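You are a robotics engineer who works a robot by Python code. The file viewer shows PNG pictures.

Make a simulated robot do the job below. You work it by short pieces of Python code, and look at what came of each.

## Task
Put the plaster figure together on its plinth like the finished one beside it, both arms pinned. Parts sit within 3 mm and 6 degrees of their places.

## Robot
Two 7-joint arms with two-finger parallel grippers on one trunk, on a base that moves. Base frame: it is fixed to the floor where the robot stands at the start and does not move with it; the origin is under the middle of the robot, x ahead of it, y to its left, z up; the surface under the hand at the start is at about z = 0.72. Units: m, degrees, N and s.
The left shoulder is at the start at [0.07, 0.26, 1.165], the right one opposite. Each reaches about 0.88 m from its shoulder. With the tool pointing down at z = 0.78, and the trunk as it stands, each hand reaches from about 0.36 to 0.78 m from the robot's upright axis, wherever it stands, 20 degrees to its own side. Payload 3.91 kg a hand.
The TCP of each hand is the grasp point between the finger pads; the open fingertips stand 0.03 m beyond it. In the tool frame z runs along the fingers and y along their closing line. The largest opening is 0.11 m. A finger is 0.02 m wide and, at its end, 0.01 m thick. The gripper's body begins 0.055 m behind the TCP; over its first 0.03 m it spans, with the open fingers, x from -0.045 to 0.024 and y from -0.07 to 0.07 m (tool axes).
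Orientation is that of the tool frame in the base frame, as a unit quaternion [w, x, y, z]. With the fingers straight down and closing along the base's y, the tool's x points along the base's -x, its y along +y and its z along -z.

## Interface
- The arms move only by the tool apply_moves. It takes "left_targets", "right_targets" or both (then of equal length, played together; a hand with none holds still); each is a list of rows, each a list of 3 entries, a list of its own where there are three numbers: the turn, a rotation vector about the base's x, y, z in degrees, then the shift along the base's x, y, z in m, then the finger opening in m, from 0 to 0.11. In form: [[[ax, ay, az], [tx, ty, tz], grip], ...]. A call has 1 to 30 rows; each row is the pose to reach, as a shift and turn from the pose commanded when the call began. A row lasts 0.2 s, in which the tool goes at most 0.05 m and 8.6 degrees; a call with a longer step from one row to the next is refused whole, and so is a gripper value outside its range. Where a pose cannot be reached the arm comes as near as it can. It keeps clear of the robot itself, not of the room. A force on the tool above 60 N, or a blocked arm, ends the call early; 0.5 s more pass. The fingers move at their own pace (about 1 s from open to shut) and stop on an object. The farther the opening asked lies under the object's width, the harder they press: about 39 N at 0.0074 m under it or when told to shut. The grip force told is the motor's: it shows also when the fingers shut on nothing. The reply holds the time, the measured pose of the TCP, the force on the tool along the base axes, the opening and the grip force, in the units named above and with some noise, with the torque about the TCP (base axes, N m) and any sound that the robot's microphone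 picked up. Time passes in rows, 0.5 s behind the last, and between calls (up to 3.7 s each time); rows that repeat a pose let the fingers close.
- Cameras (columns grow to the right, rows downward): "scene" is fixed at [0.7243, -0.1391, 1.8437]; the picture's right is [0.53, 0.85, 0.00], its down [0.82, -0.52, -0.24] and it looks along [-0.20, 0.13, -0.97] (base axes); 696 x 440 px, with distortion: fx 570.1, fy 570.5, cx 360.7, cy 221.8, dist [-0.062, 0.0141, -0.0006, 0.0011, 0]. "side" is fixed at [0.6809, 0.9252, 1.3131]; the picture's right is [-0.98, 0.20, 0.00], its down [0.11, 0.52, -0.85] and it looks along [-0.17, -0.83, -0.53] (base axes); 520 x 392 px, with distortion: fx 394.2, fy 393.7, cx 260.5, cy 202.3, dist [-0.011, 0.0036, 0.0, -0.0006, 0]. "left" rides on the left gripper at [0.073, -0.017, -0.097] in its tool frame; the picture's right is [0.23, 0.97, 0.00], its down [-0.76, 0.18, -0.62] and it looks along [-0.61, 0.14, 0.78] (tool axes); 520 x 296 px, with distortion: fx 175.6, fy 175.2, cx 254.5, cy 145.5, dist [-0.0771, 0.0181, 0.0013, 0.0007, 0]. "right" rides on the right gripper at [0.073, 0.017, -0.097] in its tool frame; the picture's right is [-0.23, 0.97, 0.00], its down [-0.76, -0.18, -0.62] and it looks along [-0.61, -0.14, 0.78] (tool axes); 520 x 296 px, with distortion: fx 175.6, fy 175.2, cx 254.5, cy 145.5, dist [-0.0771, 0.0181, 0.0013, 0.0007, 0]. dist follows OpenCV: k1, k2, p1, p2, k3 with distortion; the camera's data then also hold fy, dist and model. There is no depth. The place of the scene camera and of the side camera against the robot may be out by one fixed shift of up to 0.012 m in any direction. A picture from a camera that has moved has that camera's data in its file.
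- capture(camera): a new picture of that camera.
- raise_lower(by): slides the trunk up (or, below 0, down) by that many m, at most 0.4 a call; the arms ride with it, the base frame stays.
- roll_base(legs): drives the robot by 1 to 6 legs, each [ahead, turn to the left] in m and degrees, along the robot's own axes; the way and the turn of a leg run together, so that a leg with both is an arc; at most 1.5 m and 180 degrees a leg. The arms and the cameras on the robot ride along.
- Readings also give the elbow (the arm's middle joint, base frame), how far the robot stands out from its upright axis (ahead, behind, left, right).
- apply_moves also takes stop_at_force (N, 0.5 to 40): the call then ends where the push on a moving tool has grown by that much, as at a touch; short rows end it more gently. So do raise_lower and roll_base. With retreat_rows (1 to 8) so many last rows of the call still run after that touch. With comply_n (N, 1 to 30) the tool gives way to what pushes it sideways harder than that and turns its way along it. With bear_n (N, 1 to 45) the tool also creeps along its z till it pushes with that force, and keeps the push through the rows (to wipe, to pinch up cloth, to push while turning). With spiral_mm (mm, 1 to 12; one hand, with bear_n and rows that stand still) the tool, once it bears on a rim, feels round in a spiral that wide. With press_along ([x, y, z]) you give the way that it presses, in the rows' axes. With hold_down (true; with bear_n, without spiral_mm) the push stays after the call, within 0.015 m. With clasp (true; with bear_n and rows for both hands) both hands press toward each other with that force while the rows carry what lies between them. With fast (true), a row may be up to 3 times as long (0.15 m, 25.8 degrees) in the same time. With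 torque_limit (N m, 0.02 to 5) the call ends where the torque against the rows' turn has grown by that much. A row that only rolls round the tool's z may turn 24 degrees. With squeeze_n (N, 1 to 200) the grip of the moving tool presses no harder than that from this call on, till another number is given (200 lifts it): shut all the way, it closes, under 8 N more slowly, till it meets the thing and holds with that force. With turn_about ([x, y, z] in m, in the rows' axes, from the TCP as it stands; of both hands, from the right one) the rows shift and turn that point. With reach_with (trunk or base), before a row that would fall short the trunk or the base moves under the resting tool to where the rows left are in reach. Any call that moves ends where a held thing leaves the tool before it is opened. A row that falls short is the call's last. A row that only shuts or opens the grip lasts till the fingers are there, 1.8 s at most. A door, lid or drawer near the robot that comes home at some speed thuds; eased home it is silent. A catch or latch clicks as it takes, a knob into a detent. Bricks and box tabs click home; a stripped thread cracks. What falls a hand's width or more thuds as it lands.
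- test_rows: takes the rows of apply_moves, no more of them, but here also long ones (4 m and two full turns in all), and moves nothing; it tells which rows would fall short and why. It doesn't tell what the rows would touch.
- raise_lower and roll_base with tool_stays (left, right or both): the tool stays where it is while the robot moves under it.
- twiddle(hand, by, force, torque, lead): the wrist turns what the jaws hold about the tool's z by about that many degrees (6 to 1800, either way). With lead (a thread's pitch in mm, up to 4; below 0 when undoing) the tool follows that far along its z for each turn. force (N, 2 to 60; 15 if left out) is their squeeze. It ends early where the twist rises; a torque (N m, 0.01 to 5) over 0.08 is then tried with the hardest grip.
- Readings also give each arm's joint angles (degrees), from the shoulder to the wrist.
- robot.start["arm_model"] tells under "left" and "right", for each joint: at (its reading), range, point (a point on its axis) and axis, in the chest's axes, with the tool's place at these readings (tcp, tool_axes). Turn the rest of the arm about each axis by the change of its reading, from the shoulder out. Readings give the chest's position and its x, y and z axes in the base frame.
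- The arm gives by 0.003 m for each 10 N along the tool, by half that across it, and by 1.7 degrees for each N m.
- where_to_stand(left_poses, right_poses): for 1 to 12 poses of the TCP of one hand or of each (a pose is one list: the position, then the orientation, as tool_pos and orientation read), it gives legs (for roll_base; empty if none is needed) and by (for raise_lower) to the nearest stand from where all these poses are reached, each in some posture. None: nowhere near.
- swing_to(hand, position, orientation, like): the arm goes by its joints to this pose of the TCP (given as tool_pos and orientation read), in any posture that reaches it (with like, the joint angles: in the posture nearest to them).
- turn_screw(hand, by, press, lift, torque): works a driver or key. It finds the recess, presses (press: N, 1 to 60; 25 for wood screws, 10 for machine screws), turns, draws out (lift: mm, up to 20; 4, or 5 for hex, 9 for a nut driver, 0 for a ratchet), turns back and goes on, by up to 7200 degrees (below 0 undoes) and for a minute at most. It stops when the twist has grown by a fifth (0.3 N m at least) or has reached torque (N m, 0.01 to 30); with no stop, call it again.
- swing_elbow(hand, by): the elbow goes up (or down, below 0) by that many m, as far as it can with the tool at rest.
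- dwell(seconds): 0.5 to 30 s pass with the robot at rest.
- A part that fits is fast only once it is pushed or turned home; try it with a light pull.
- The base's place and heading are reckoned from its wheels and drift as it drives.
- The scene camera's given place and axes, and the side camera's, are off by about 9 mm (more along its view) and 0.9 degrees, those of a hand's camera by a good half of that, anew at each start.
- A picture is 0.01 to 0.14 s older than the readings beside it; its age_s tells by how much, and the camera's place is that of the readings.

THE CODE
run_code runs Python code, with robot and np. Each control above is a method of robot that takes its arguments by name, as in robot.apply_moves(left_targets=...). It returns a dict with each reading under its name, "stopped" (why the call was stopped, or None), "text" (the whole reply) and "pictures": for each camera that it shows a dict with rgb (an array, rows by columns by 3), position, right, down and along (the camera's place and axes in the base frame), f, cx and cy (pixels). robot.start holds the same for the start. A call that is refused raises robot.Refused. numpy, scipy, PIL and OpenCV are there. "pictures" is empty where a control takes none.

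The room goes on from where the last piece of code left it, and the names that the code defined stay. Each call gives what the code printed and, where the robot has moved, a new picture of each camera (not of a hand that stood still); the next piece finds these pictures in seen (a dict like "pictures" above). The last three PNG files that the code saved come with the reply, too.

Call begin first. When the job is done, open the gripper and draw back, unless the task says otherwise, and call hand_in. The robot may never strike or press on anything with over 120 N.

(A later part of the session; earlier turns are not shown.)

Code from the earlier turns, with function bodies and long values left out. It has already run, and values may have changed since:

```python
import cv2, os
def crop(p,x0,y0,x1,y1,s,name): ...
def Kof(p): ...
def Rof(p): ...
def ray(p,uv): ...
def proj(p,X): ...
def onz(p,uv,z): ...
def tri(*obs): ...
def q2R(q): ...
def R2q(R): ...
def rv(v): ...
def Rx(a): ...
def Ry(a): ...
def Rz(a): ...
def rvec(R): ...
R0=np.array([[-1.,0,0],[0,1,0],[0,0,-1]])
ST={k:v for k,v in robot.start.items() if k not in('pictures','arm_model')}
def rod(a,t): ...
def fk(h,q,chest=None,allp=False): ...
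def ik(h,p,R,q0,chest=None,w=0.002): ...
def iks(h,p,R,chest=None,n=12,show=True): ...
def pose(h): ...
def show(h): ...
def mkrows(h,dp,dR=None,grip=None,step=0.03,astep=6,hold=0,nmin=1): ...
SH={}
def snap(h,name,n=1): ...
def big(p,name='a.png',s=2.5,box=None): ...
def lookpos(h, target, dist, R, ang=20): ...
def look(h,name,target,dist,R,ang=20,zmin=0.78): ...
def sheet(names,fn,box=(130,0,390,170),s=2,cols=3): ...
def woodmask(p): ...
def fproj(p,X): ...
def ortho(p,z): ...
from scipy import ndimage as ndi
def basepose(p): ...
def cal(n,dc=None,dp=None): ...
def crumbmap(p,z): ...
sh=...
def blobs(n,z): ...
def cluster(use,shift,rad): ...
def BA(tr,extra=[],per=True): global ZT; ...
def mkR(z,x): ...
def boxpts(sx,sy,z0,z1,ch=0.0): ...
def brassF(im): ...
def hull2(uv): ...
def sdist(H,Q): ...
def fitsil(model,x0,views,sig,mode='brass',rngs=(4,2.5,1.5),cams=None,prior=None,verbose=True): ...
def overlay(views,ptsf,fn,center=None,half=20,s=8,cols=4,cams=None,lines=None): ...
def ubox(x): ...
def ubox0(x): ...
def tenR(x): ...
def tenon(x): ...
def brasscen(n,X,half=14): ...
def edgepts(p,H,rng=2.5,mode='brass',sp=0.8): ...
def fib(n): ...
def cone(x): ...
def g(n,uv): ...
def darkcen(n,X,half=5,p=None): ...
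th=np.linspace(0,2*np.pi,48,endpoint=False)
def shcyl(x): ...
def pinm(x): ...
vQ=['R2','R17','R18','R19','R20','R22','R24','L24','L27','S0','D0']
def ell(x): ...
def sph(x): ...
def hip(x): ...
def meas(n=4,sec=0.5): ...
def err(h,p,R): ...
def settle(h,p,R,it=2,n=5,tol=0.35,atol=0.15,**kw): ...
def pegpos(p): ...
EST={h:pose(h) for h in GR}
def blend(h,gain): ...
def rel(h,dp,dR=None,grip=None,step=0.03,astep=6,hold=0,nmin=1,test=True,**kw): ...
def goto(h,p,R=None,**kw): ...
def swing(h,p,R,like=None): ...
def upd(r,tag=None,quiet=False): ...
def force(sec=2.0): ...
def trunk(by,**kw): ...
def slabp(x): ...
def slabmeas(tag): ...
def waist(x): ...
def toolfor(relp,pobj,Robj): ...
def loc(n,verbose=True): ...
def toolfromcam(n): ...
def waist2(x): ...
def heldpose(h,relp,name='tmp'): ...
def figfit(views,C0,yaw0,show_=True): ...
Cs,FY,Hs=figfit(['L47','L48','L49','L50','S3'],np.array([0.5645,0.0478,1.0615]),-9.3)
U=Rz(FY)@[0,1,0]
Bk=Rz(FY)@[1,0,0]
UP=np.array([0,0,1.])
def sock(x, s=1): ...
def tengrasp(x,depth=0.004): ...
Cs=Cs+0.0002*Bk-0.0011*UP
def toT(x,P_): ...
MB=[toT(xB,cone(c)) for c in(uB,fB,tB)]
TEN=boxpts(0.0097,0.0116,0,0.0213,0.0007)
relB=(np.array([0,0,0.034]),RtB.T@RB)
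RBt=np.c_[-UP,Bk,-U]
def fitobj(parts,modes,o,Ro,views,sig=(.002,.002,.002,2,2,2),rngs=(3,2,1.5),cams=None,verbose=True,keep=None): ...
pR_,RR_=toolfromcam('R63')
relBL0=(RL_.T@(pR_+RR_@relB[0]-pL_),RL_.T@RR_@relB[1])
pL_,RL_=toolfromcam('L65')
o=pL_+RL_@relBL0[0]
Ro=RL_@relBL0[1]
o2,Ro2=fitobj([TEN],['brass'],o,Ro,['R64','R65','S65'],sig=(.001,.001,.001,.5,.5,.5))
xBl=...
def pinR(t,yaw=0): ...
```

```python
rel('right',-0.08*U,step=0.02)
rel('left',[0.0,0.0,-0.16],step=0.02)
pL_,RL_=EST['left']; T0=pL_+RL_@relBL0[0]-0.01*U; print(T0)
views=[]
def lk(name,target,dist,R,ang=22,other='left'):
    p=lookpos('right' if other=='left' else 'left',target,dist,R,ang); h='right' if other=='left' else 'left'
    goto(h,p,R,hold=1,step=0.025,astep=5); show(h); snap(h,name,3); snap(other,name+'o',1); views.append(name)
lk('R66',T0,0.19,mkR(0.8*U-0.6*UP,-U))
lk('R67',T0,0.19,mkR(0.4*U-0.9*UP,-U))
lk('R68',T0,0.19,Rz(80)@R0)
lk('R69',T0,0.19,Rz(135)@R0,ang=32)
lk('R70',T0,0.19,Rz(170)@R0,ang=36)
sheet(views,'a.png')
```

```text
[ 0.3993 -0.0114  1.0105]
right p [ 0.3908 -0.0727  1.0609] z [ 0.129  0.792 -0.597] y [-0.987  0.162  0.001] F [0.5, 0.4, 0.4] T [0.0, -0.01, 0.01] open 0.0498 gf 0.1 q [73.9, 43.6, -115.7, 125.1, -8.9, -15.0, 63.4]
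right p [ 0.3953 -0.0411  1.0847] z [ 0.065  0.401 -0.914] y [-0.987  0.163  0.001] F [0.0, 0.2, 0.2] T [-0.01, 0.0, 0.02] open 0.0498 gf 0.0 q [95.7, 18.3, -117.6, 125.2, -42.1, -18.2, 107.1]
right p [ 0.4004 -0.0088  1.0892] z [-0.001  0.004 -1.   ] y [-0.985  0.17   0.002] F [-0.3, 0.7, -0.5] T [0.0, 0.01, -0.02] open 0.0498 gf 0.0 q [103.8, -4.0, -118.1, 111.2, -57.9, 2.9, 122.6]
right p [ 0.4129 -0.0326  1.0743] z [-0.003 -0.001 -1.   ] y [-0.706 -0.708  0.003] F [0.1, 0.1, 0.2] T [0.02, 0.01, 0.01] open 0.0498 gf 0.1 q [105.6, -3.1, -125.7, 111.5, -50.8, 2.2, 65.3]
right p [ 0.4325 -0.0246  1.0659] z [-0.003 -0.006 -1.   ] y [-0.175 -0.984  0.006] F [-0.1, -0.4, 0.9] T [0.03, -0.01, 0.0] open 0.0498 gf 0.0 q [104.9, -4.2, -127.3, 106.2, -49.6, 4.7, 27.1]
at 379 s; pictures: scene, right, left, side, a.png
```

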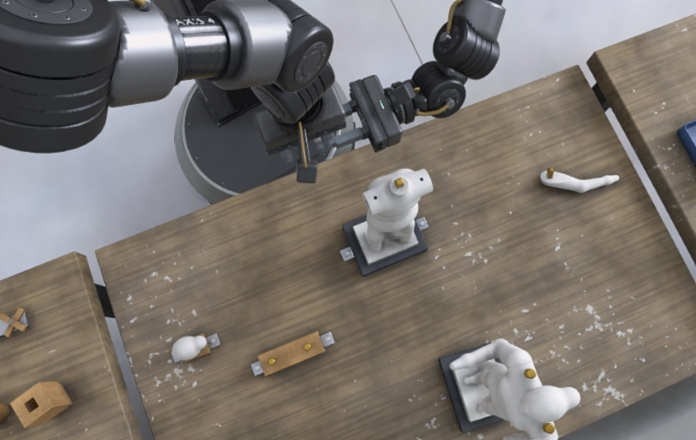

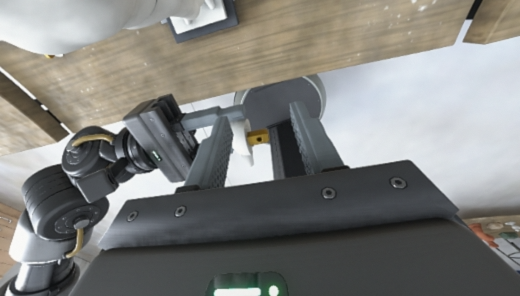

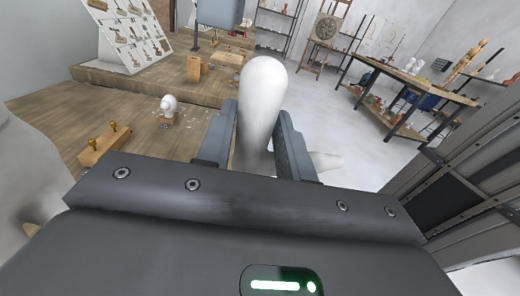

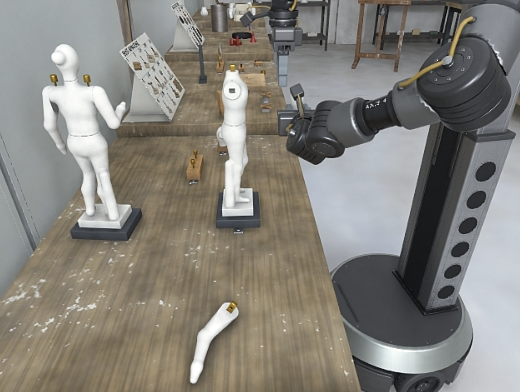

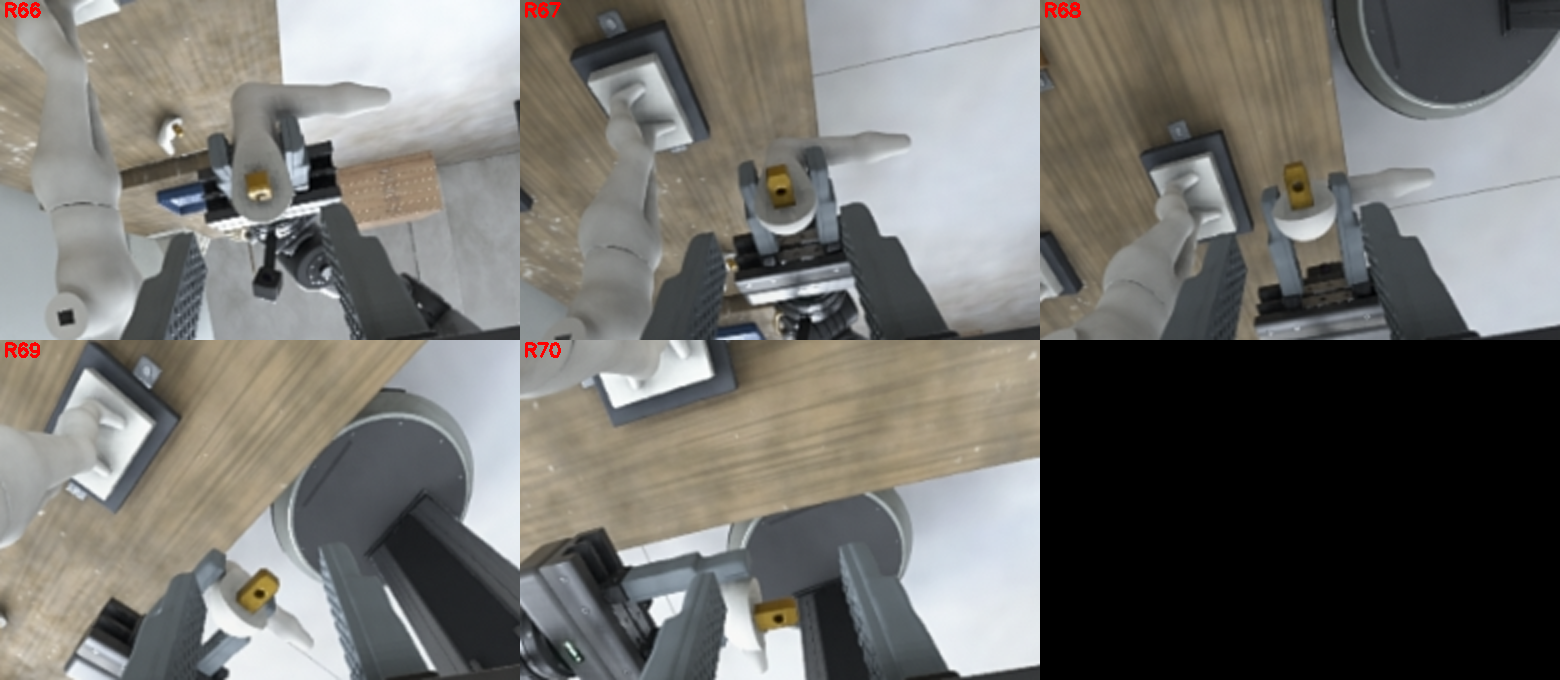

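```python
lk('R71',T0,0.19,Rz(90)@R0)
lk('R72',T0,0.19,Ry(-20)@Rz(35)@R0,ang=30)
try: lk('R73',T0,0.19,Ry(-30)@Rz(0)@R0,ang=30)
except RuntimeError as e: print(e)
def camsin(views,suffix='o'):
    C={}
    for n in views:
        p=cal(n); tp,tR=toolfromcam(n+suffix)
        q=dict(p); q.update(position=tR.T@(p['position']-tp),right=tR.T@p['right'],down=tR.T@p['down'],along=tR.T@p['along']); C[n]=q
    return C
C=camsin(views)
def alignC(C,o,Ro,model,mode='brass'):
    # take out each view's small shift across the line of sight
    sh={}
    for n,q in C.items():
        a,b=np.array(q['right']),np.array(q['down']); v=o-q['position']; v/=np.linalg.norm(v); a=a-v*(a@v); a/=np.linalg.norm(a); b=np.cross(v,a)
        x=fitsil(lambda x:model@Ro.T+o+x[0]*a+x[1]*b,[0,0],[n],[.003,.003],mode=mode,cams=C,rngs=(2.5,1.5),verbose=False)
        sh[n]=x[0]*a+x[1]*b
    return sh
o,Ro=fitobj([TEN],['brass'],relBL0[0],relBL0[1],views,cams=C,sig=(.002,.002,.002,.5,.5,.5))
sh=alignC(C,o,Ro,TEN); print({n:np.round(v*1000,1) for n,v in sh.items()})
C2={n:dict(C[n],position=C[n]['position']-sh[n]) for n in C}
o3,Ro3=fitobj([TEN],['brass'],o,relBL0[1],views,cams=C2,sig=(.002,.002,.002,3,3,3),rngs=(2,1.5))
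print(o3,rvec(Ro3@np.diag([-1.,-1,1]).T))
overlay(views,[TEN@Ro3.T+o3],'a.png',cams=C2,half=20,s=8)
overlay(views,[m@Ro3.T+o3 for m in MB],'b.png',cams=C2,half=60,s=3,center=o3+Ro3@[0.03,-0.02,-0.01])
```

```text
right p [ 0.3995 -0.0067  1.0894] z [ 0.007 -0.001 -1.   ] y [-1.    -0.001 -0.007] F [-0.1, -0.8, 0.6] T [-0.01, 0.02, 0.02] open 0.0498 gf 0.0 q [102.1, -3.4, -115.8, 111.3, -61.2, 1.7, 112.5]
Traceback (most recent call last):
  File "code52", line 2, in <module>
    lk('R72',T0,0.19,Ry(-20)@Rz(35)@R0,ang=30)
    ~~^^^^^^^^^^^^^^^^^^^^^^^^^^^^^^^^^^^^^^^^
  File "code51", line 7, in lk
    goto(h,p,R,hold=1,step=0.025,astep=5); show(h); snap(h,name,3); snap(other,name+'o',1); views.append(name)
    ~~~~^^^^^^^^^^^^^^^^^^^^^^^^^^^^^^^^^
  File "code30", line 22, in goto
    return rel(h,np.array(p,float)-p0,None if R is None else R@Rc.T,**kw)
  File "code30", line 11, in rel
    if 'short' in t['text']: raise RuntimeError(t['text'])
                             ^^^^^^^^^^^^^^^^^^^^^^^^^^^^^
RuntimeError: right hand would fall short: row 10, 11, 12, 13 (row 10: joint 5, 7 at its end (1 is at the shoulder); short by 0.004 m and 4.0 degrees; another posture of the arm reaches the last pose; with reach_with the robot looks for a place from which the rows are in reach)
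at 382 s; pictures: scene, right, left, side
```

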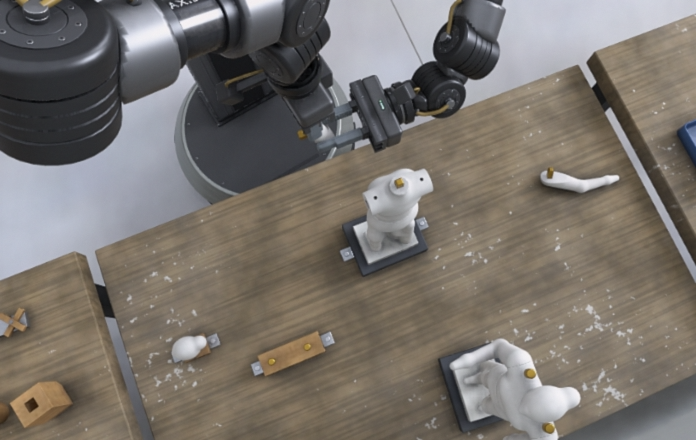

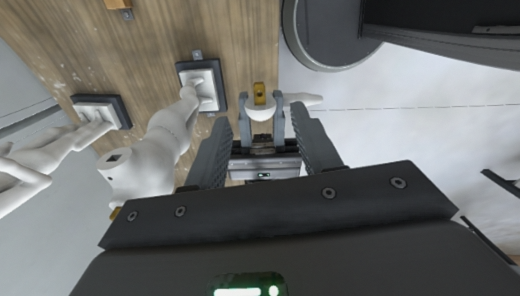

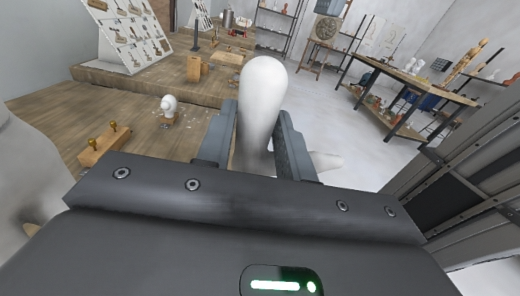

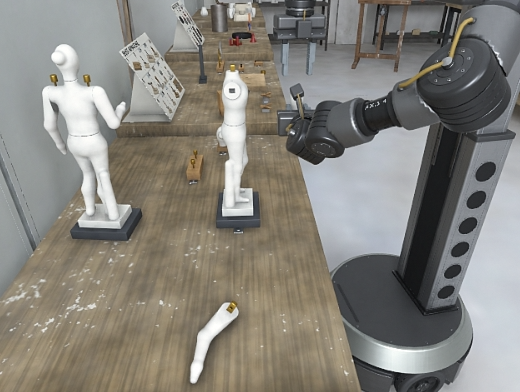

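```python
def camsin(views,suffix='o'):
    C={}
    for n in views:
        p=cal(n); tp,tR=toolfromcam(n+suffix)
        q=dict(p); q.update(position=tR.T@(p['position']-tp),right=tR.T@p['right'],down=tR.T@p['down'],along=tR.T@p['along']); C[n]=q
    return C
C=camsin(views)
def alignC(C,o,Ro,model,mode='brass'):
    sh={}
    for n,q in C.items():
        a,b=np.array(q['right']),np.array(q['down']); v=o-q['position']; v/=np.linalg.norm(v); a=a-v*(a@v); a/=np.linalg.norm(a); b=np.cross(v,a)
        x=fitsil(lambda x:model@Ro.T+o+x[0]*a+x[1]*b,[0,0],[n],[.003,.003],mode=mode,cams=C,rngs=(2.5,1.5),verbose=False)
        sh[n]=x[0]*a+x[1]*b
    return sh
o,Ro=fitobj([TEN],['brass'],relBL0[0],relBL0[1],views,cams=C,sig=(.002,.002,.002,.2,.2,.2))
sh=alignC(C,o,Ro,TEN); print({n:np.round(v*1000,1) for n,v in sh.items()})
C2={n:dict(C[n],position=C[n]['position']-sh[n]) for n in C}
o3,Ro3=fitobj([TEN],['brass'],o,relBL0[1],views,cams=C2,sig=(.002,.002,.002,3,3,3),rngs=(2,1.5))
print(o3,rvec(Ro3@np.diag([-1.,-1,1]).T))
overlay(views,[TEN@Ro3.T+o3],'a.png',cams=C2,half=20,s=8,cols=3)
overlay(views,[m@Ro3.T+o3 for m in MB],'b.png',cams=C2,half=60,s=4,center=o3+Ro3@[0.03,-0.02,-0.01],cols=3)
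```

```text
dpos [ 2.79 -0.42 -0.11] drot [-0.04  0.02  0.01] res 0.25 {('R66', 0): 8, ('R67', 0): 41, ('R68', 0): 51, ('R69', 0): 48, ('R70', 0): 54, ('R71', 0): 20}
{'R66': array([ 0.5, -1. , -0.1]), 'R67': array([ 1.8,  0.4, -1.7]), 'R68': array([-0.5, -0.1,  1.1]), 'R69': array([0.2, 0.7, 0.1]), 'R70': array([-0. , -0.2, -0.4]), 'R71': array([-0. ,  1.8, -0.1])}
dpos [ 0.05 -0.1   0.02] drot [-0.49  0.09 -0.24] res 0.19 {('R66', 0): 8, ('R67', 0): 34, ('R68', 0): 68, ('R69', 0): 55, ('R70', 0): 58, ('R71', 0): 69}
[ 0.0314 -0.0016  0.0309] [-0.105   0.3215 -0.1421]
at 382 s; pictures: a.png, b.png
```

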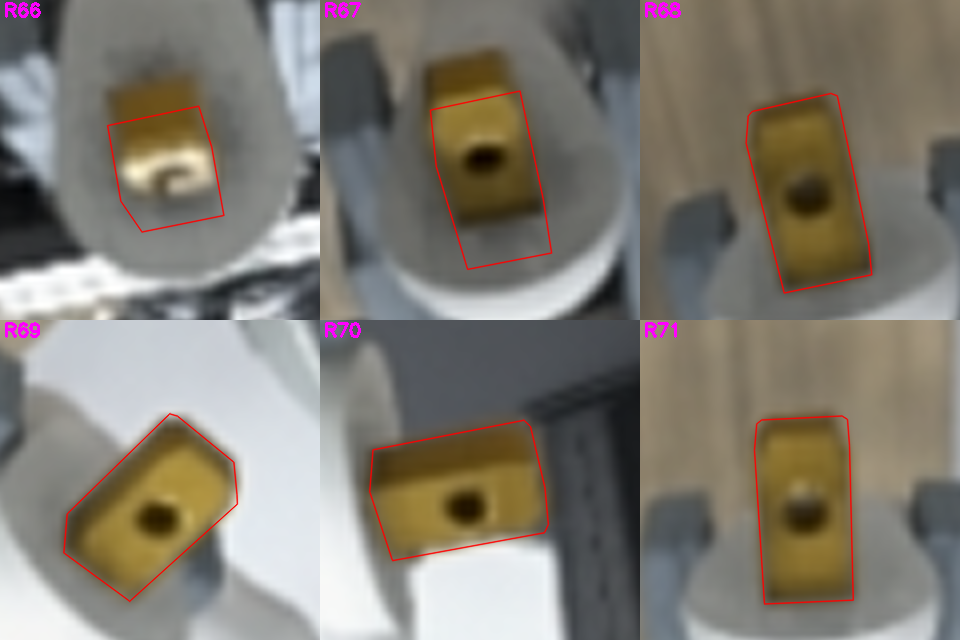

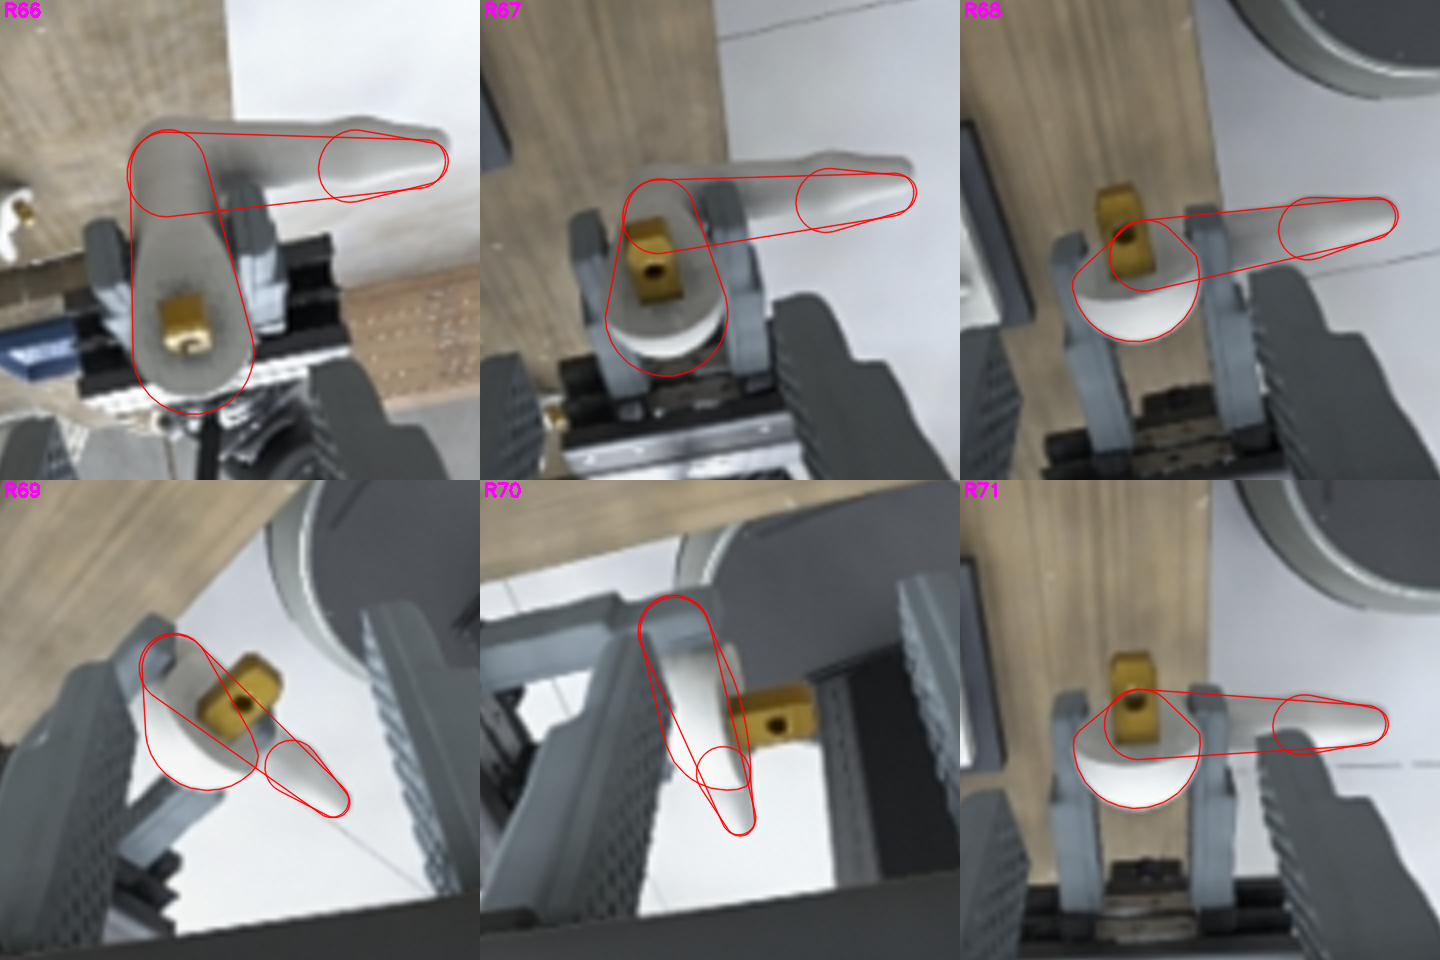

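```python
def holecen(p,c,half=3):
    im=p['rgb'][...,0].astype(float); c=np.array(c,float)
    sm=cv2.GaussianBlur(im,(0,0),1.0)
    for it in range(2):
        x0,y0=int(round(c[0]))-half,int(round(c[1]))-half
        w=im[y0:y0+2*half+1,x0:x0+2*half+1]; bg=np.percentile(w,65); d=np.clip(bg-w-0.3*(bg-w.min()),0,None)
        lab,k=ndi.label(d>0); d=d*(lab==lab.ravel()[d.argmax()])
        yy,xx=np.mgrid[:d.shape[0],:d.shape[1]]; c=np.array([(xx*d).sum()/d.sum()+x0,(yy*d).sum()/d.sum()+y0])
    return c
def ovuv(p,center,half,s,px,py,col=0,row=0):
    c=fproj(p,np.array(center)); x0,y0=int(c[0])-half,int(c[1])-half
    return np.array([(px-col*2*half*s+0.5)/s+x0-0.5,(py-row*2*half*s+0.5)/s+y0-0.5])
cen=(TEN@Ro3.T+o3).mean(0)
pick={'R66':(168,180,0,0),'R67':(484,158,1,0),'R68':(806,195,2,0),'R69':(158,520,0,1),'R70':(466,507,1,1),'R71':(803,513,2,1)}
obs=[]
for n,(a,b,c_,r_) in pick.items():
    uv=ovuv(C2[n],cen,20,8,a,b,c_,r_); uv2=holecen(C[n],uv) if n!='R66' else uv; obs.append((C[n],uv2)); print(n,uv,uv2)
Xh,res=tri(*obs); print(Xh,res)
for n,(q,uv) in zip(pick,obs):
    oo,d=ray(q,uv); v=Xh-oo; print(n,np.round((d*(d@v)-v)*1000,2), np.round(np.array(SH[n+'o']['tool'][0])*1000,1),np.round((toolfromcam(n)[0]-SH[n]['tool'][0])*1000,1))
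```

```text
R66 [259.5625  98.0625] [259.5625  98.0625]
R67 [260.0625  95.3125] [260.0439  95.6314]
R68 [258.3125  92.9375] [258.6686  93.275 ]
R69 [259.3125 126.5625] [259.2195 126.4809]
R70 [258.8125 138.9375] [258.8234 138.9706]
R71 [258.9375  93.6875] [259.1692  94.1676]
[ 0.0335 -0.0011  0.0423] [0.0017, 0.0014, 0.0009, 0.0013, 0.0009, 0.0015]
R66 [-0.24 -1.63  0.18] [403.5  30.4 982.8] [-0.4 -0.4  0. ]
R67 [-0.9  -0.51  0.92] [403.9  30.7 982.7] [ 0.6 -0.2  0.3]
R68 [-0.21 -0.65  0.66] [403.6  30.2 982.3] [0.3 0.8 0. ]
R69 [ 0.63  1.1  -0.36] [405.7  29.1 981.5] [-0.2 -0.   0.1]
R70 [ 0.42  0.47 -0.59] [405.3  29.4 981.4] [-0.2 -0.5  0.9]
R71 [ 0.31  1.22 -0.81] [405.5  29.2 981.4] [-0.2 -0.5  0.3]
at 382 s; pictures: none, as the robot has not moved
```

```python
relBL=(np.array([0.0286,-0.0011,0.0307]),rv([0.1,0.25,0.0])@np.diag([-1.,-1,1]))
goto('right',[0.42,-0.20,1.13],Rz(85)@R0)
goto('right',[0.54,-0.28,1.02],pinR(25))
rel('left',[0.02,0.12,0.12])
trunk(1.28-ST['chest position'][2]); show('left'); show('right')
Rp=pinR(25); PH1=np.array([0.6659,-0.1876,0.771])
goto('right',PH1-Rp[:,2]*0.11,Rp,grip=0.035,step=0.02,hold=1); show('right'); snap('right','R80',3); loc('R80')
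goto('right',PH1-Rp[:,2]*0.055,Rp,step=0.01,hold=1); show('right'); snap('right','R81',3); loc('R81')
def pinparts(L=0.014):
    c=np.c_[np.cos(th),np.sin(th),np.zeros(48)]
    return [np.r_[c*0.005+[0,0,0.007],c*0.006+[0,0,0.006],c*0.006-[0,0,0.007]],np.r_[c*0.0016-[0,0,0.007],c*0.0016-[0,0,0.007+L]]]
overlay(['R80','R81'],[m+PH1 for m in pinparts()],'a.png',half=24,s=12,cols=2)
```

```text
left p [0.4236 0.1492 0.9757] z [-0.163 -0.987  0.   ] y [-0.987  0.163  0.002] F [0.0, 0.1, 1.0] T [0.02, 0.01, 0.0] open 0.0305 gf 25.7 q [44.7, 51.4, -74.3, 98.4, -23.3, 49.8, -139.3]
right p [ 0.5412 -0.2796  0.893 ] z [ 0.063  0.412 -0.909] y [-0.987  0.162  0.005] F [0.1, 0.1, -0.2] T [-0.03, -0.01, -0.01] open 0.0498 gf 0.0 q [90.8, 44.3, -123.5, 92.7, -36.1, 12.4, 59.5]
right p [ 0.6575 -0.2343  0.8717] z [ 0.071  0.417 -0.906] y [-0.987  0.16  -0.004] F [-0.6, -0.3, -0.2] T [0.02, 0.03, 0.02] open 0.0347 gf 0.1 q [84.4, 24.5, -121.9, 57.5, -36.8, 28.7, 55.1]
R80 few matches
right p [ 0.6617 -0.2109  0.8207] z [ 0.071  0.417 -0.906] y [-0.987  0.16  -0.004] F [-0.6, -0.3, -0.3] T [-0.01, 0.02, -0.01] open 0.0347 gf 0.0 q [77.9, 18.4, -122.2, 47.2, -34.1, 30.4, 53.9]
R81 few matches
at 394 s; pictures: scene, right, left, side, a.png
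```

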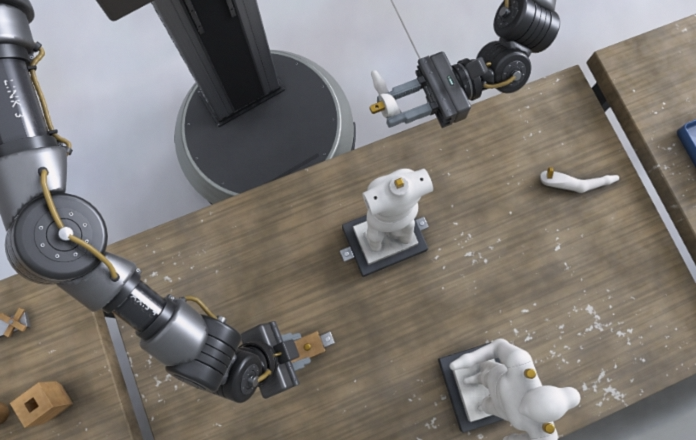

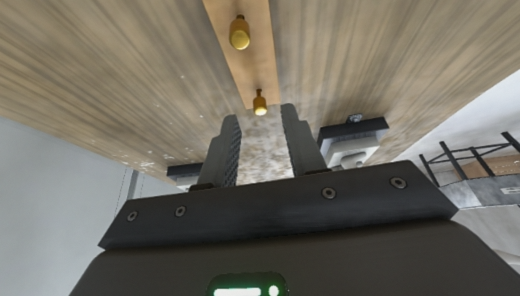

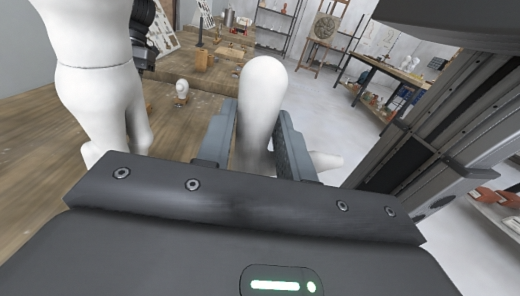

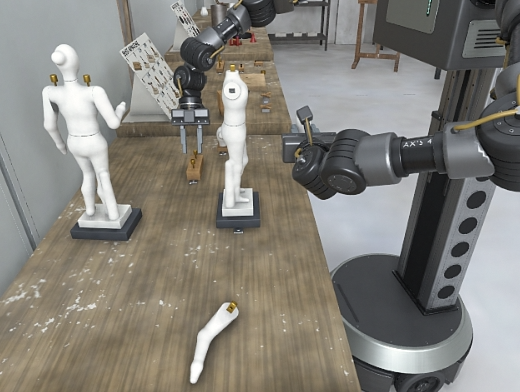

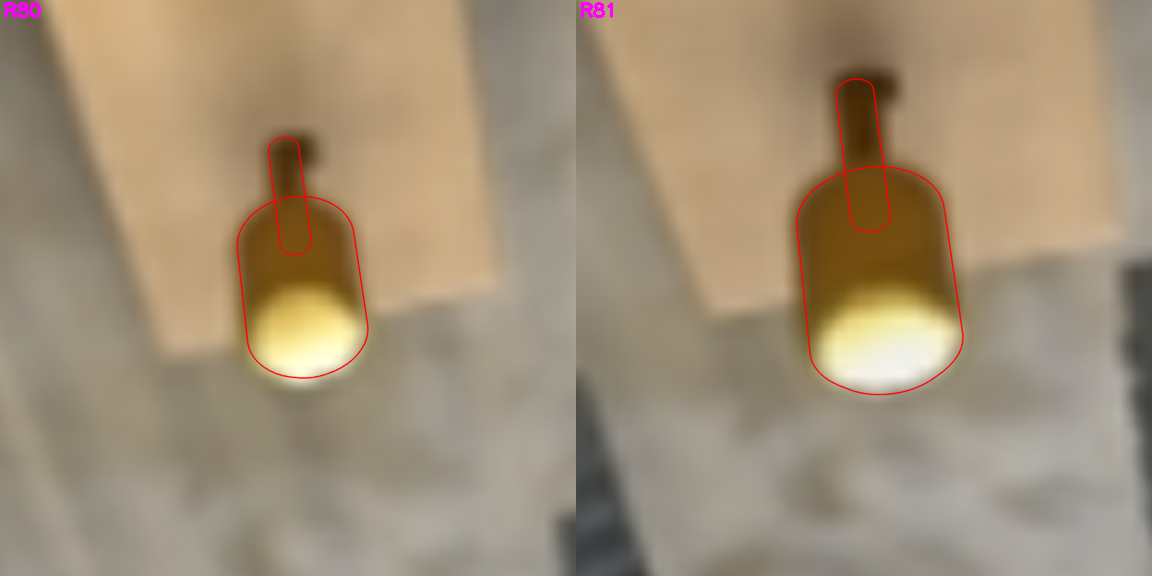

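```python
goto('right',PH1-Rp[:,2]*0.0215,Rp,step=0.003,grip=0.026,stop_at_force=3); show('right'); snap('right','R82',3)
rel('right',[0,0,0],grip=0.0,hold=6,squeeze_n=25,test=False); show('right'); print(force(1)); snap('right','R83',3)
GP=(EST['right'][0].copy(),pose('right')[1])
rel('right',[0,0,0.04],step=0.002,stop_at_force=5); show('right')
rel('right',[0,0,0.03],step=0.015,hold=1); snap('right','R84',3); snap('side','D84',3); snap('scene','S84',3)
sheet(['R82','R83','R84'],'a.png',box=(220,60,300,150),s=6,cols=3)
big('D84','b.png',12,(170,110,215,170))
```

```text
right p [ 0.663  -0.1966  0.7904] z [ 0.071  0.417 -0.906] y [-0.987  0.16  -0.004] F [0.2, -0.9, -0.4] T [-0.05, -0.02, 0.02] open 0.0263 gf 0.1 q [73.7, 13.6, -123.3, 38.3, -32.2, 33.3, 53.2]
right p [ 0.6641 -0.1962  0.7916] z [ 0.072  0.423 -0.903] y [-0.987  0.159 -0.005] F [-0.8, 0.2, 0.8] T [0.05, 0.02, 0.02] open 0.0115 gf 22.3 q [73.5, 14.0, -123.0, 38.4, -31.9, 33.4, 53.0]
{'left': array([ 0.06,  0.13, -0.32]), 'right': array([-0.51,  0.26,  0.46])}
right p [ 0.6633 -0.1964  0.8312] z [ 0.073  0.423 -0.903] y [-0.987  0.16  -0.004] F [0.1, 0.7, -0.4] T [0.01, 0.01, 0.0] open 0.0115 gf 22.2 q [79.3, 17.8, -123.8, 49.0, -32.3, 30.1, 56.9]
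at 405 s; pictures: scene, right, left, side, a.png, b.png
```

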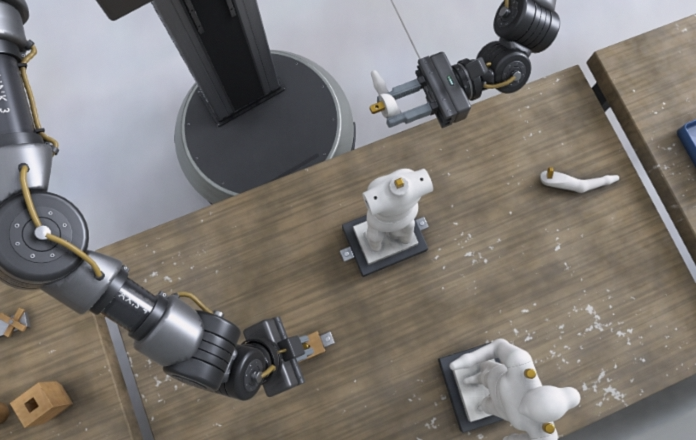

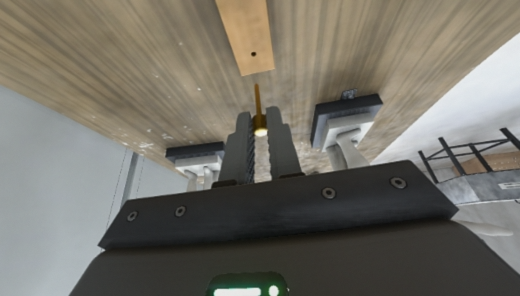

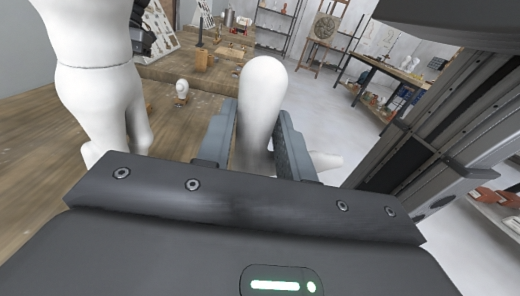

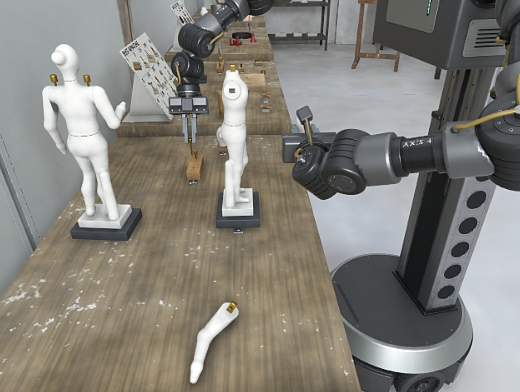

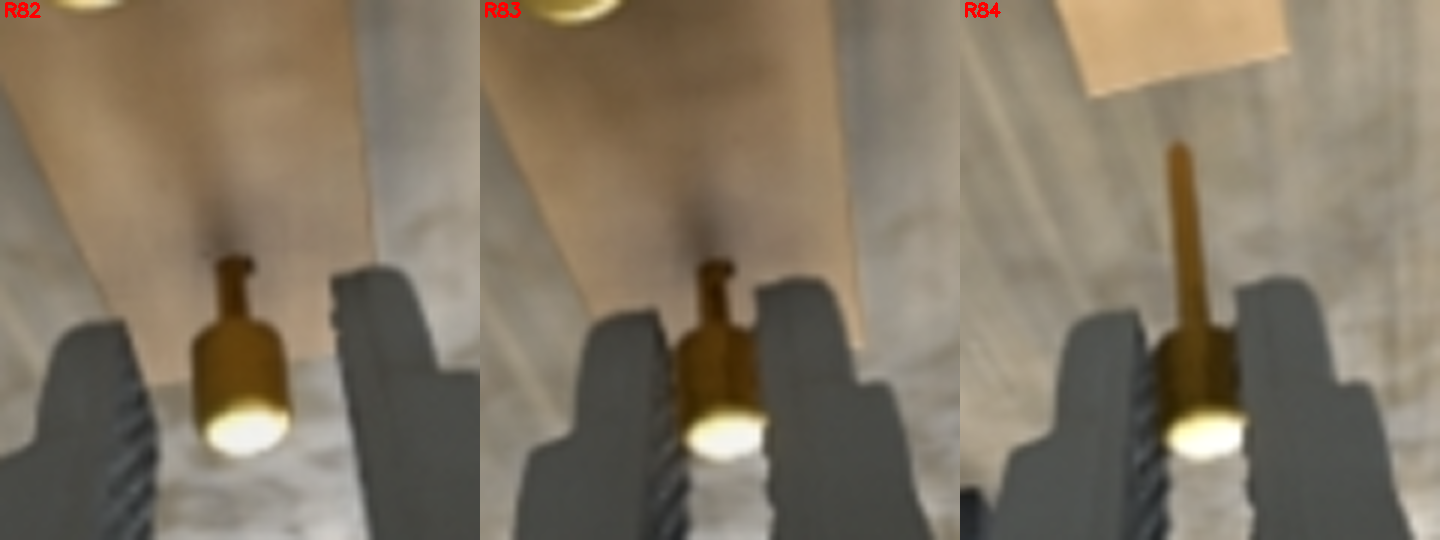

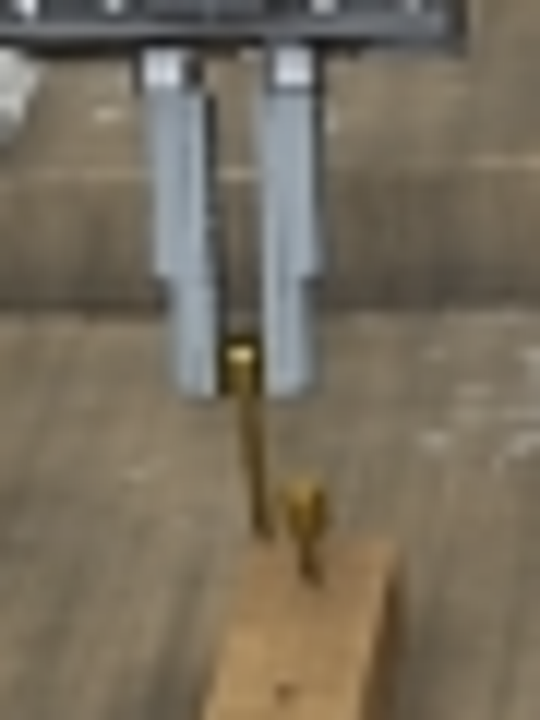

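```python
SB=Cs+0.047*U
def Lins(gap): return toolfor(relBL,SB+(0.0213+gap)*U,RBt)
p,R=Lins(0.08)
goto('left',[0.45,0.22,1.03],R); goto('left',p,R,step=0.02); 
p,R=Lins(0.012); goto('left',p,R,step=0.008,hold=1,stop_at_force=3); show('left')
goto('right',[0.60,-0.22,1.05]); goto('right',[0.55,-0.12,1.21]); show('right')
goto('right',SB+[0,0,0.135]-0.02*U,Rp,step=0.02,hold=1); show('right')
snap('right','R85',3); snap('left','L85',3); snap('scene','S85',2); snap('side','D85',2)
sheet(['L85','R85'],'a.png',box=(180,0,340,160),s=5,cols=2)
```

```text
left p [0.5804 0.1578 1.033 ] z [-0.163 -0.987 -0.008] y [-0.987  0.163 -0.001] F [0.8, -0.9, -0.7] T [-0.03, 0.0, -0.02] open 0.0305 gf 25.7 q [64.4, 37.9, -80.2, 67.4, -29.8, 66.9, -136.0]
right p [ 0.5529 -0.1191  1.2103] z [ 0.069  0.419 -0.905] y [-0.987  0.162 -0.   ] F [0.5, 0.0, -0.3] T [0.01, 0.01, 0.02] open 0.0115 gf 22.0 q [120.4, 29.4, -106.1, 98.8, -57.5, 29.1, 89.2]
right p [0.5694 0.0753 1.196 ] z [ 0.071  0.42  -0.905] y [-0.986  0.165 -0.001] F [0.8, 0.2, 0.2] T [0.02, -0.02, 0.04] open 0.0115 gf 22.4 q [116.3, 2.0, -104.2, 78.0, -54.2, 28.0, 97.6]
at 418 s; pictures: scene, right, left, side, a.png
```

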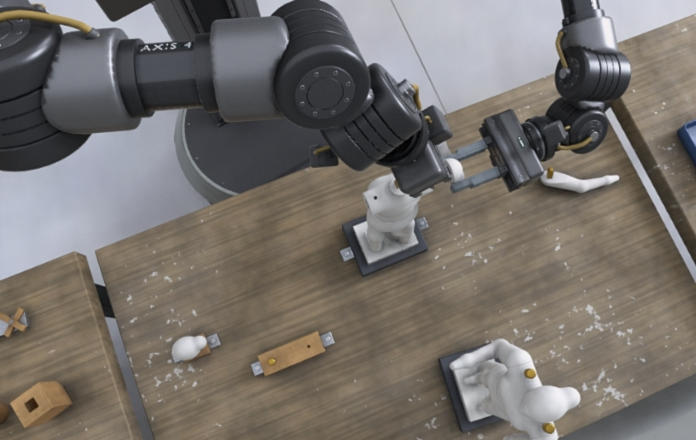

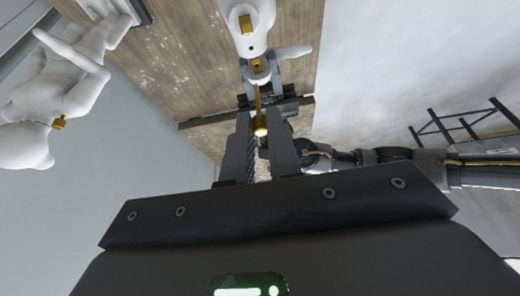

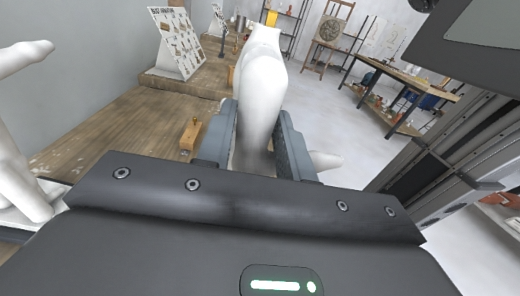

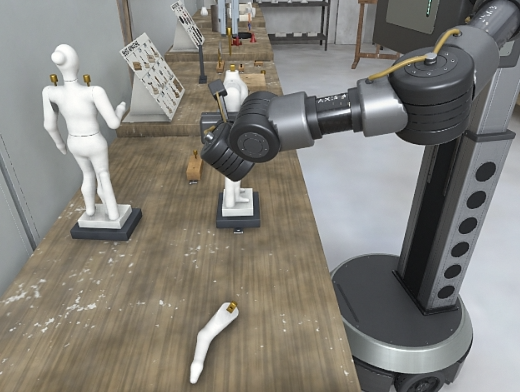

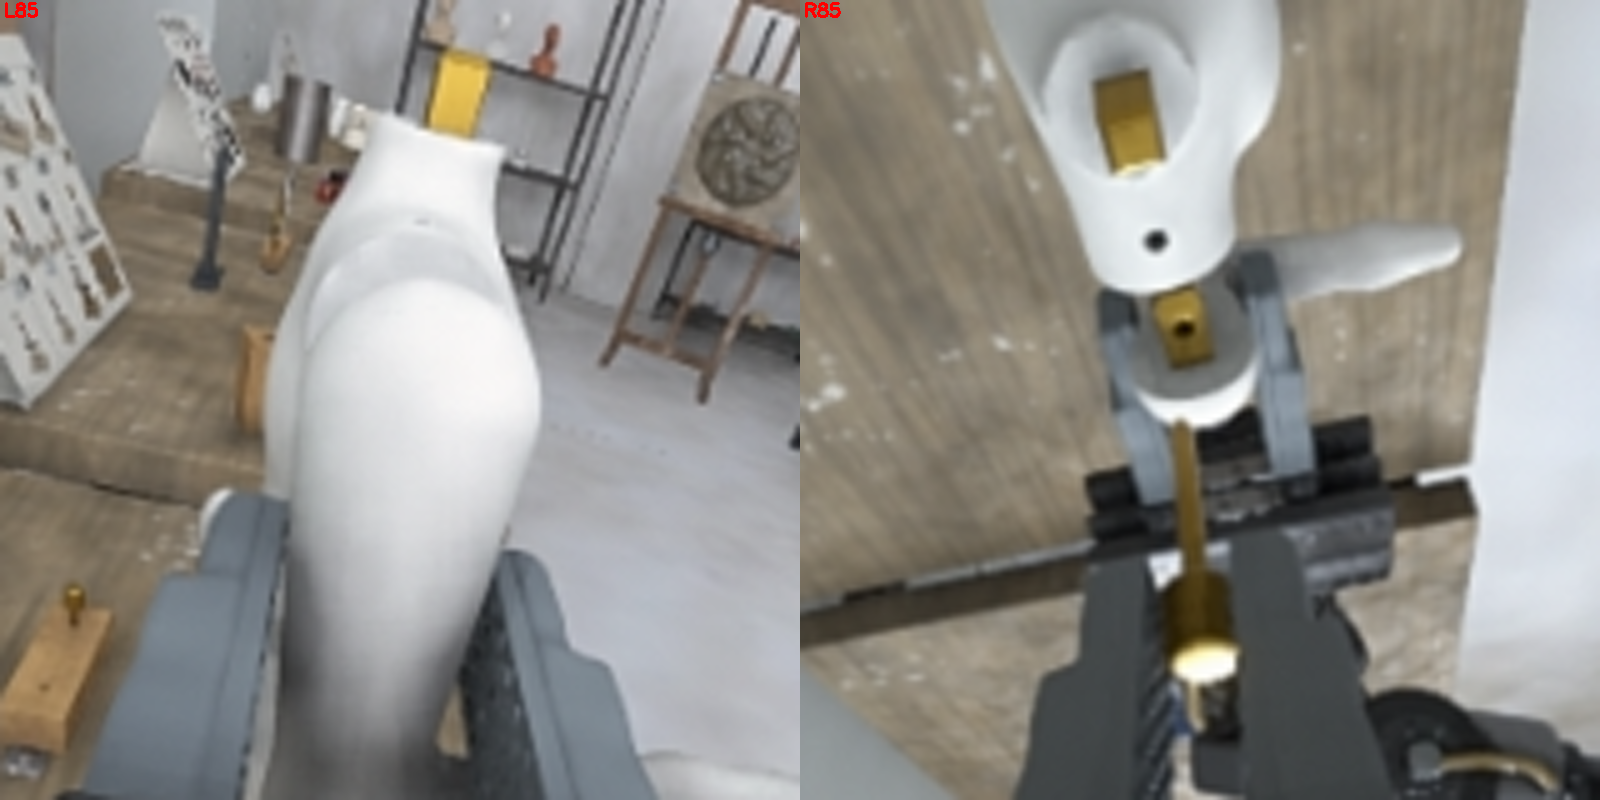

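```python
def orbit(h,center,p0,R0_,axis,ang):
    Q=rv(np.array(axis)*ang); return center+Q@(p0-center),Q@R0_
cen=SB+0.02*U; pv=SB+[0,0,0.135]+0.01*U
vv=[]
for nm,ang in(('86',0),('87',-20),('88',-38),('89',15)):
    p,R=orbit('right',cen,pv,pinR(20),U,ang)
    try: goto('right',p,R,step=0.02,astep=4,hold=2)
    except RuntimeError as e: print(nm,e); continue
    show('right'); snap('right','R'+nm,3); snap('left','L'+nm,3); vv.append(nm)
overlay(['R'+n for n in vv],[np.array([Hs[0]]),TEN@RBt.T+SB+0.0333*U],'a.png',center=SB+0.01*U,half=32,s=6,cols=4)
```

```text
right p [0.5737 0.1039 1.1966] z [ 0.054  0.335 -0.941] y [-0.987  0.161  0.001] F [-0.9, -0.2, -1.3] T [0.03, 0.0, -0.01] open 0.0115 gf 22.4 q [118.1, -7.4, -108.0, 66.5, -57.8, 34.7, 94.9]
right p [0.5269 0.1138 1.1891] z [ 0.375  0.286 -0.882] y [-0.926  0.154 -0.343] F [0.5, 0.2, -0.2] T [-0.03, 0.0, 0.03] open 0.0115 gf 22.4 q [122.5, -5.9, -104.7, 92.2, -57.4, 6.1, 109.5]
right p [0.493 0.118 1.167] z [ 0.625  0.241 -0.742] y [-0.779  0.125 -0.615] F [0.0, 0.4, 0.0] T [0.0, -0.03, 0.02] open 0.0115 gf 21.4 q [125.7, -13.3, -106.9, 106.3, -63.4, -15.2, 124.0]
right p [0.6077 0.0984 1.1915] z [-0.177  0.377 -0.909] y [-0.954  0.16   0.252] F [-0.8, -0.3, -0.4] T [0.02, 0.0, 0.0] open 0.0115 gf 22.1 q [113.8, -18.3, -127.0, 36.2, -54.7, 69.1, 86.9]
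at 427 s; pictures: scene, right, side, a.png
```

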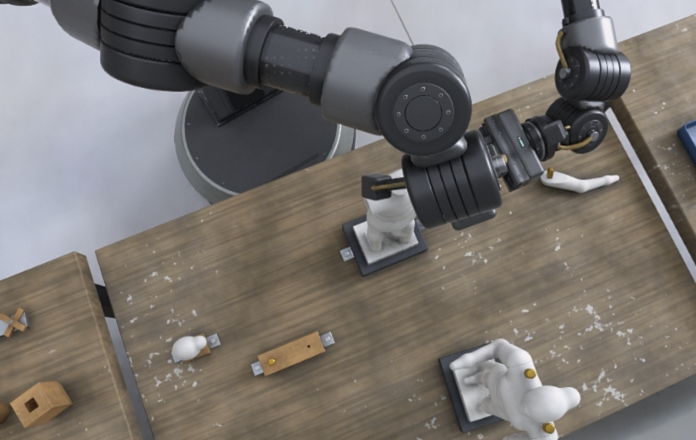

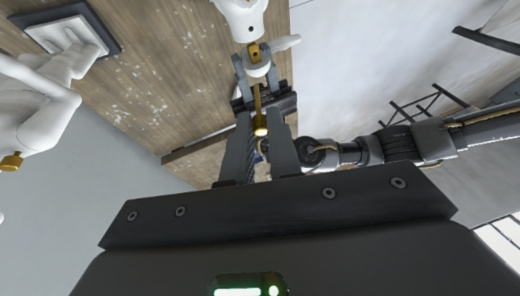

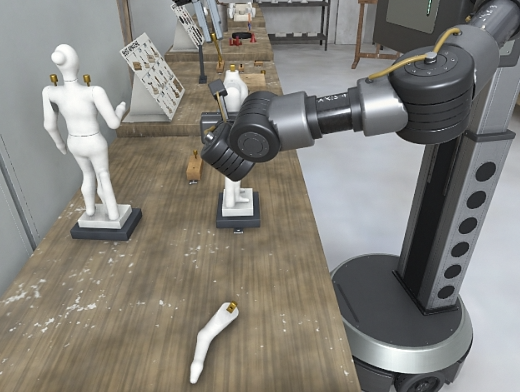

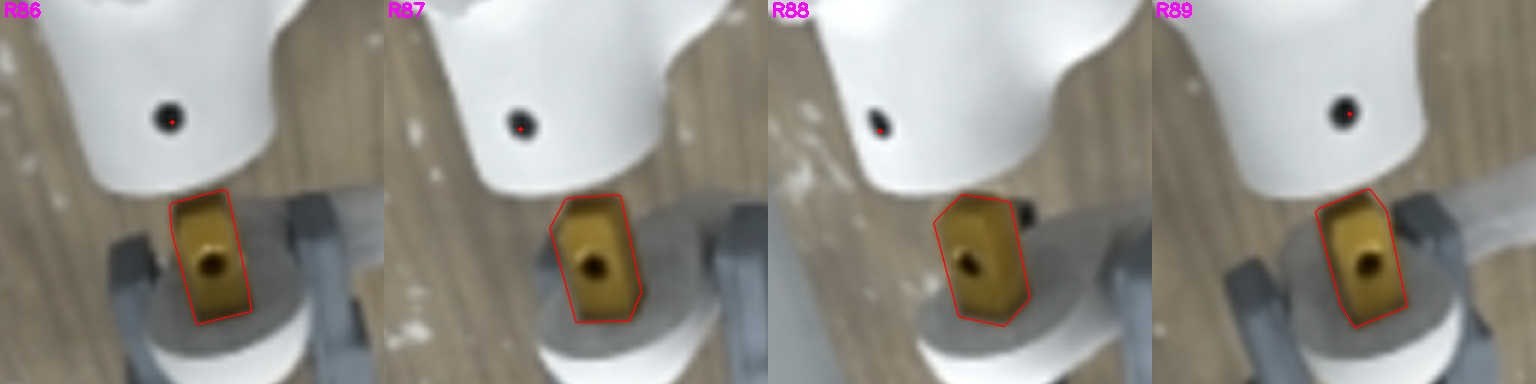

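```python
HB=Cs+0.035*U+0.0169*UP; HA=Cs-0.035*U+0.0169*UP
def anchor(n,X,half=5):
    p=cal(n); uv=darkcen(n,X,half); o,d=ray(p,uv); v=X-o; q=dict(p); q['position']=p['position']+(v-d*(d@v)); return q
NECK=np.r_[(Cs-0.002*Bk)[:2],FY,0.0099,0.0099,1.091,1.1037]
def neckshift(n):
    # where the camera really is, against its reading: (along Bk, up)
    x=fitsil(lambda x:ubox(NECK)+x[0]*Bk+x[1]*UP,[0,0],[n],[.003,.003],rngs=(3,2,1.5),verbose=False); return -x
for n in('L52','L53','L54'):
    so=fitsil(lambda x:sock([x[0],x[1],0.0126,0.0106]),[0,0],[n],[.003,.003],mode='dark',rngs=(2.5,1.5),verbose=False); print(n,'neck',neckshift(n)*1000,'socket',-so*1000)
Ls={}
for nm in ['85']+vv:
    n='L'+nm; tp,tR=toolfromcam(n); s=neckshift(n); o=tp+tR@relBL[0]+s[0]*Bk+s[1]*UP-SB
    Ls[nm]=np.array([o@Bk,o@U,o@UP]); print(n,'shift',s*1000,'tenon base (Bk,U,UP)',Ls[nm]*1000,'rot',rvec(tR@relBL[1]@RBt.T))
C={}
for nm in vv:
    q=anchor('R'+nm,HB); d=Ls[nm]-Ls[vv[-1]]; q['position']=q['position']-d[0]*Bk-d[2]*UP; C['R'+nm]=q
o,Ro=fitobj([TEN],['brass'],SB+0.0333*U,RBt,list(C),cams=C,sig=(.002,.002,.002,.3,.3,.3),rngs=(2.5,1.5))
d=o-SB; print(np.array([d@Bk,d@U,d@UP])*1000)
Xh,res=tri(*[(C[n],holecen(C[n],fproj(C[n],o-0.012*U+0.0048*UP))) for n in C]); d=Xh-SB; print(np.array([d@Bk,d@U,d@UP])*1000,res)
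```

```text
L52 neck [ 0.5272 -0.9282] socket [ 0.0975 -0.5617]
L53 neck [-0.4695 -0.1055] socket [0.0144 0.5003]
L54 neck [0.6467 0.1823] socket [0.5932 0.4426]
L85 shift [ 1.0557 -0.2897] tenon base (Bk,U,UP) [ 1.1683 32.418  -0.075 ] rot [ 0.274  -0.064   0.0346]
L86 shift [ 0.9021 -0.407 ] tenon base (Bk,U,UP) [ 0.9643 32.929  -0.2794] rot [ 0.2027 -0.0572  0.0927]
L87 shift [ 1.0386 -1.6016] tenon base (Bk,U,UP) [ 0.9642 32.9292 -1.4942] rot [ 0.2542 -0.064   0.0339]
L88 shift [ 0.9003 -0.4619] tenon base (Bk,U,UP) [ 1.1518 32.7994 -0.4032] rot [ 0.2308 -0.0857  0.065 ]
L89 shift [ 0.921  -0.3936] tenon base (Bk,U,UP) [ 0.7639 32.5864 -0.0613] rot [ 0.2396 -0.0973  0.0664]
dpos [-0.23  1.21 -0.23] drot [ 0.01 -0.    0.06] res 0.26 {('R86', 0): 54, ('R87', 0): 60, ('R88', 0): 72, ('R89', 0): 43}
[-0.4231 34.4564 -0.2273]
[-0.489  22.372   4.5885] [0.0002, 0.0004, 0.0003, 0.0002]
at 427 s; pictures: none, as the robot has not moved
```

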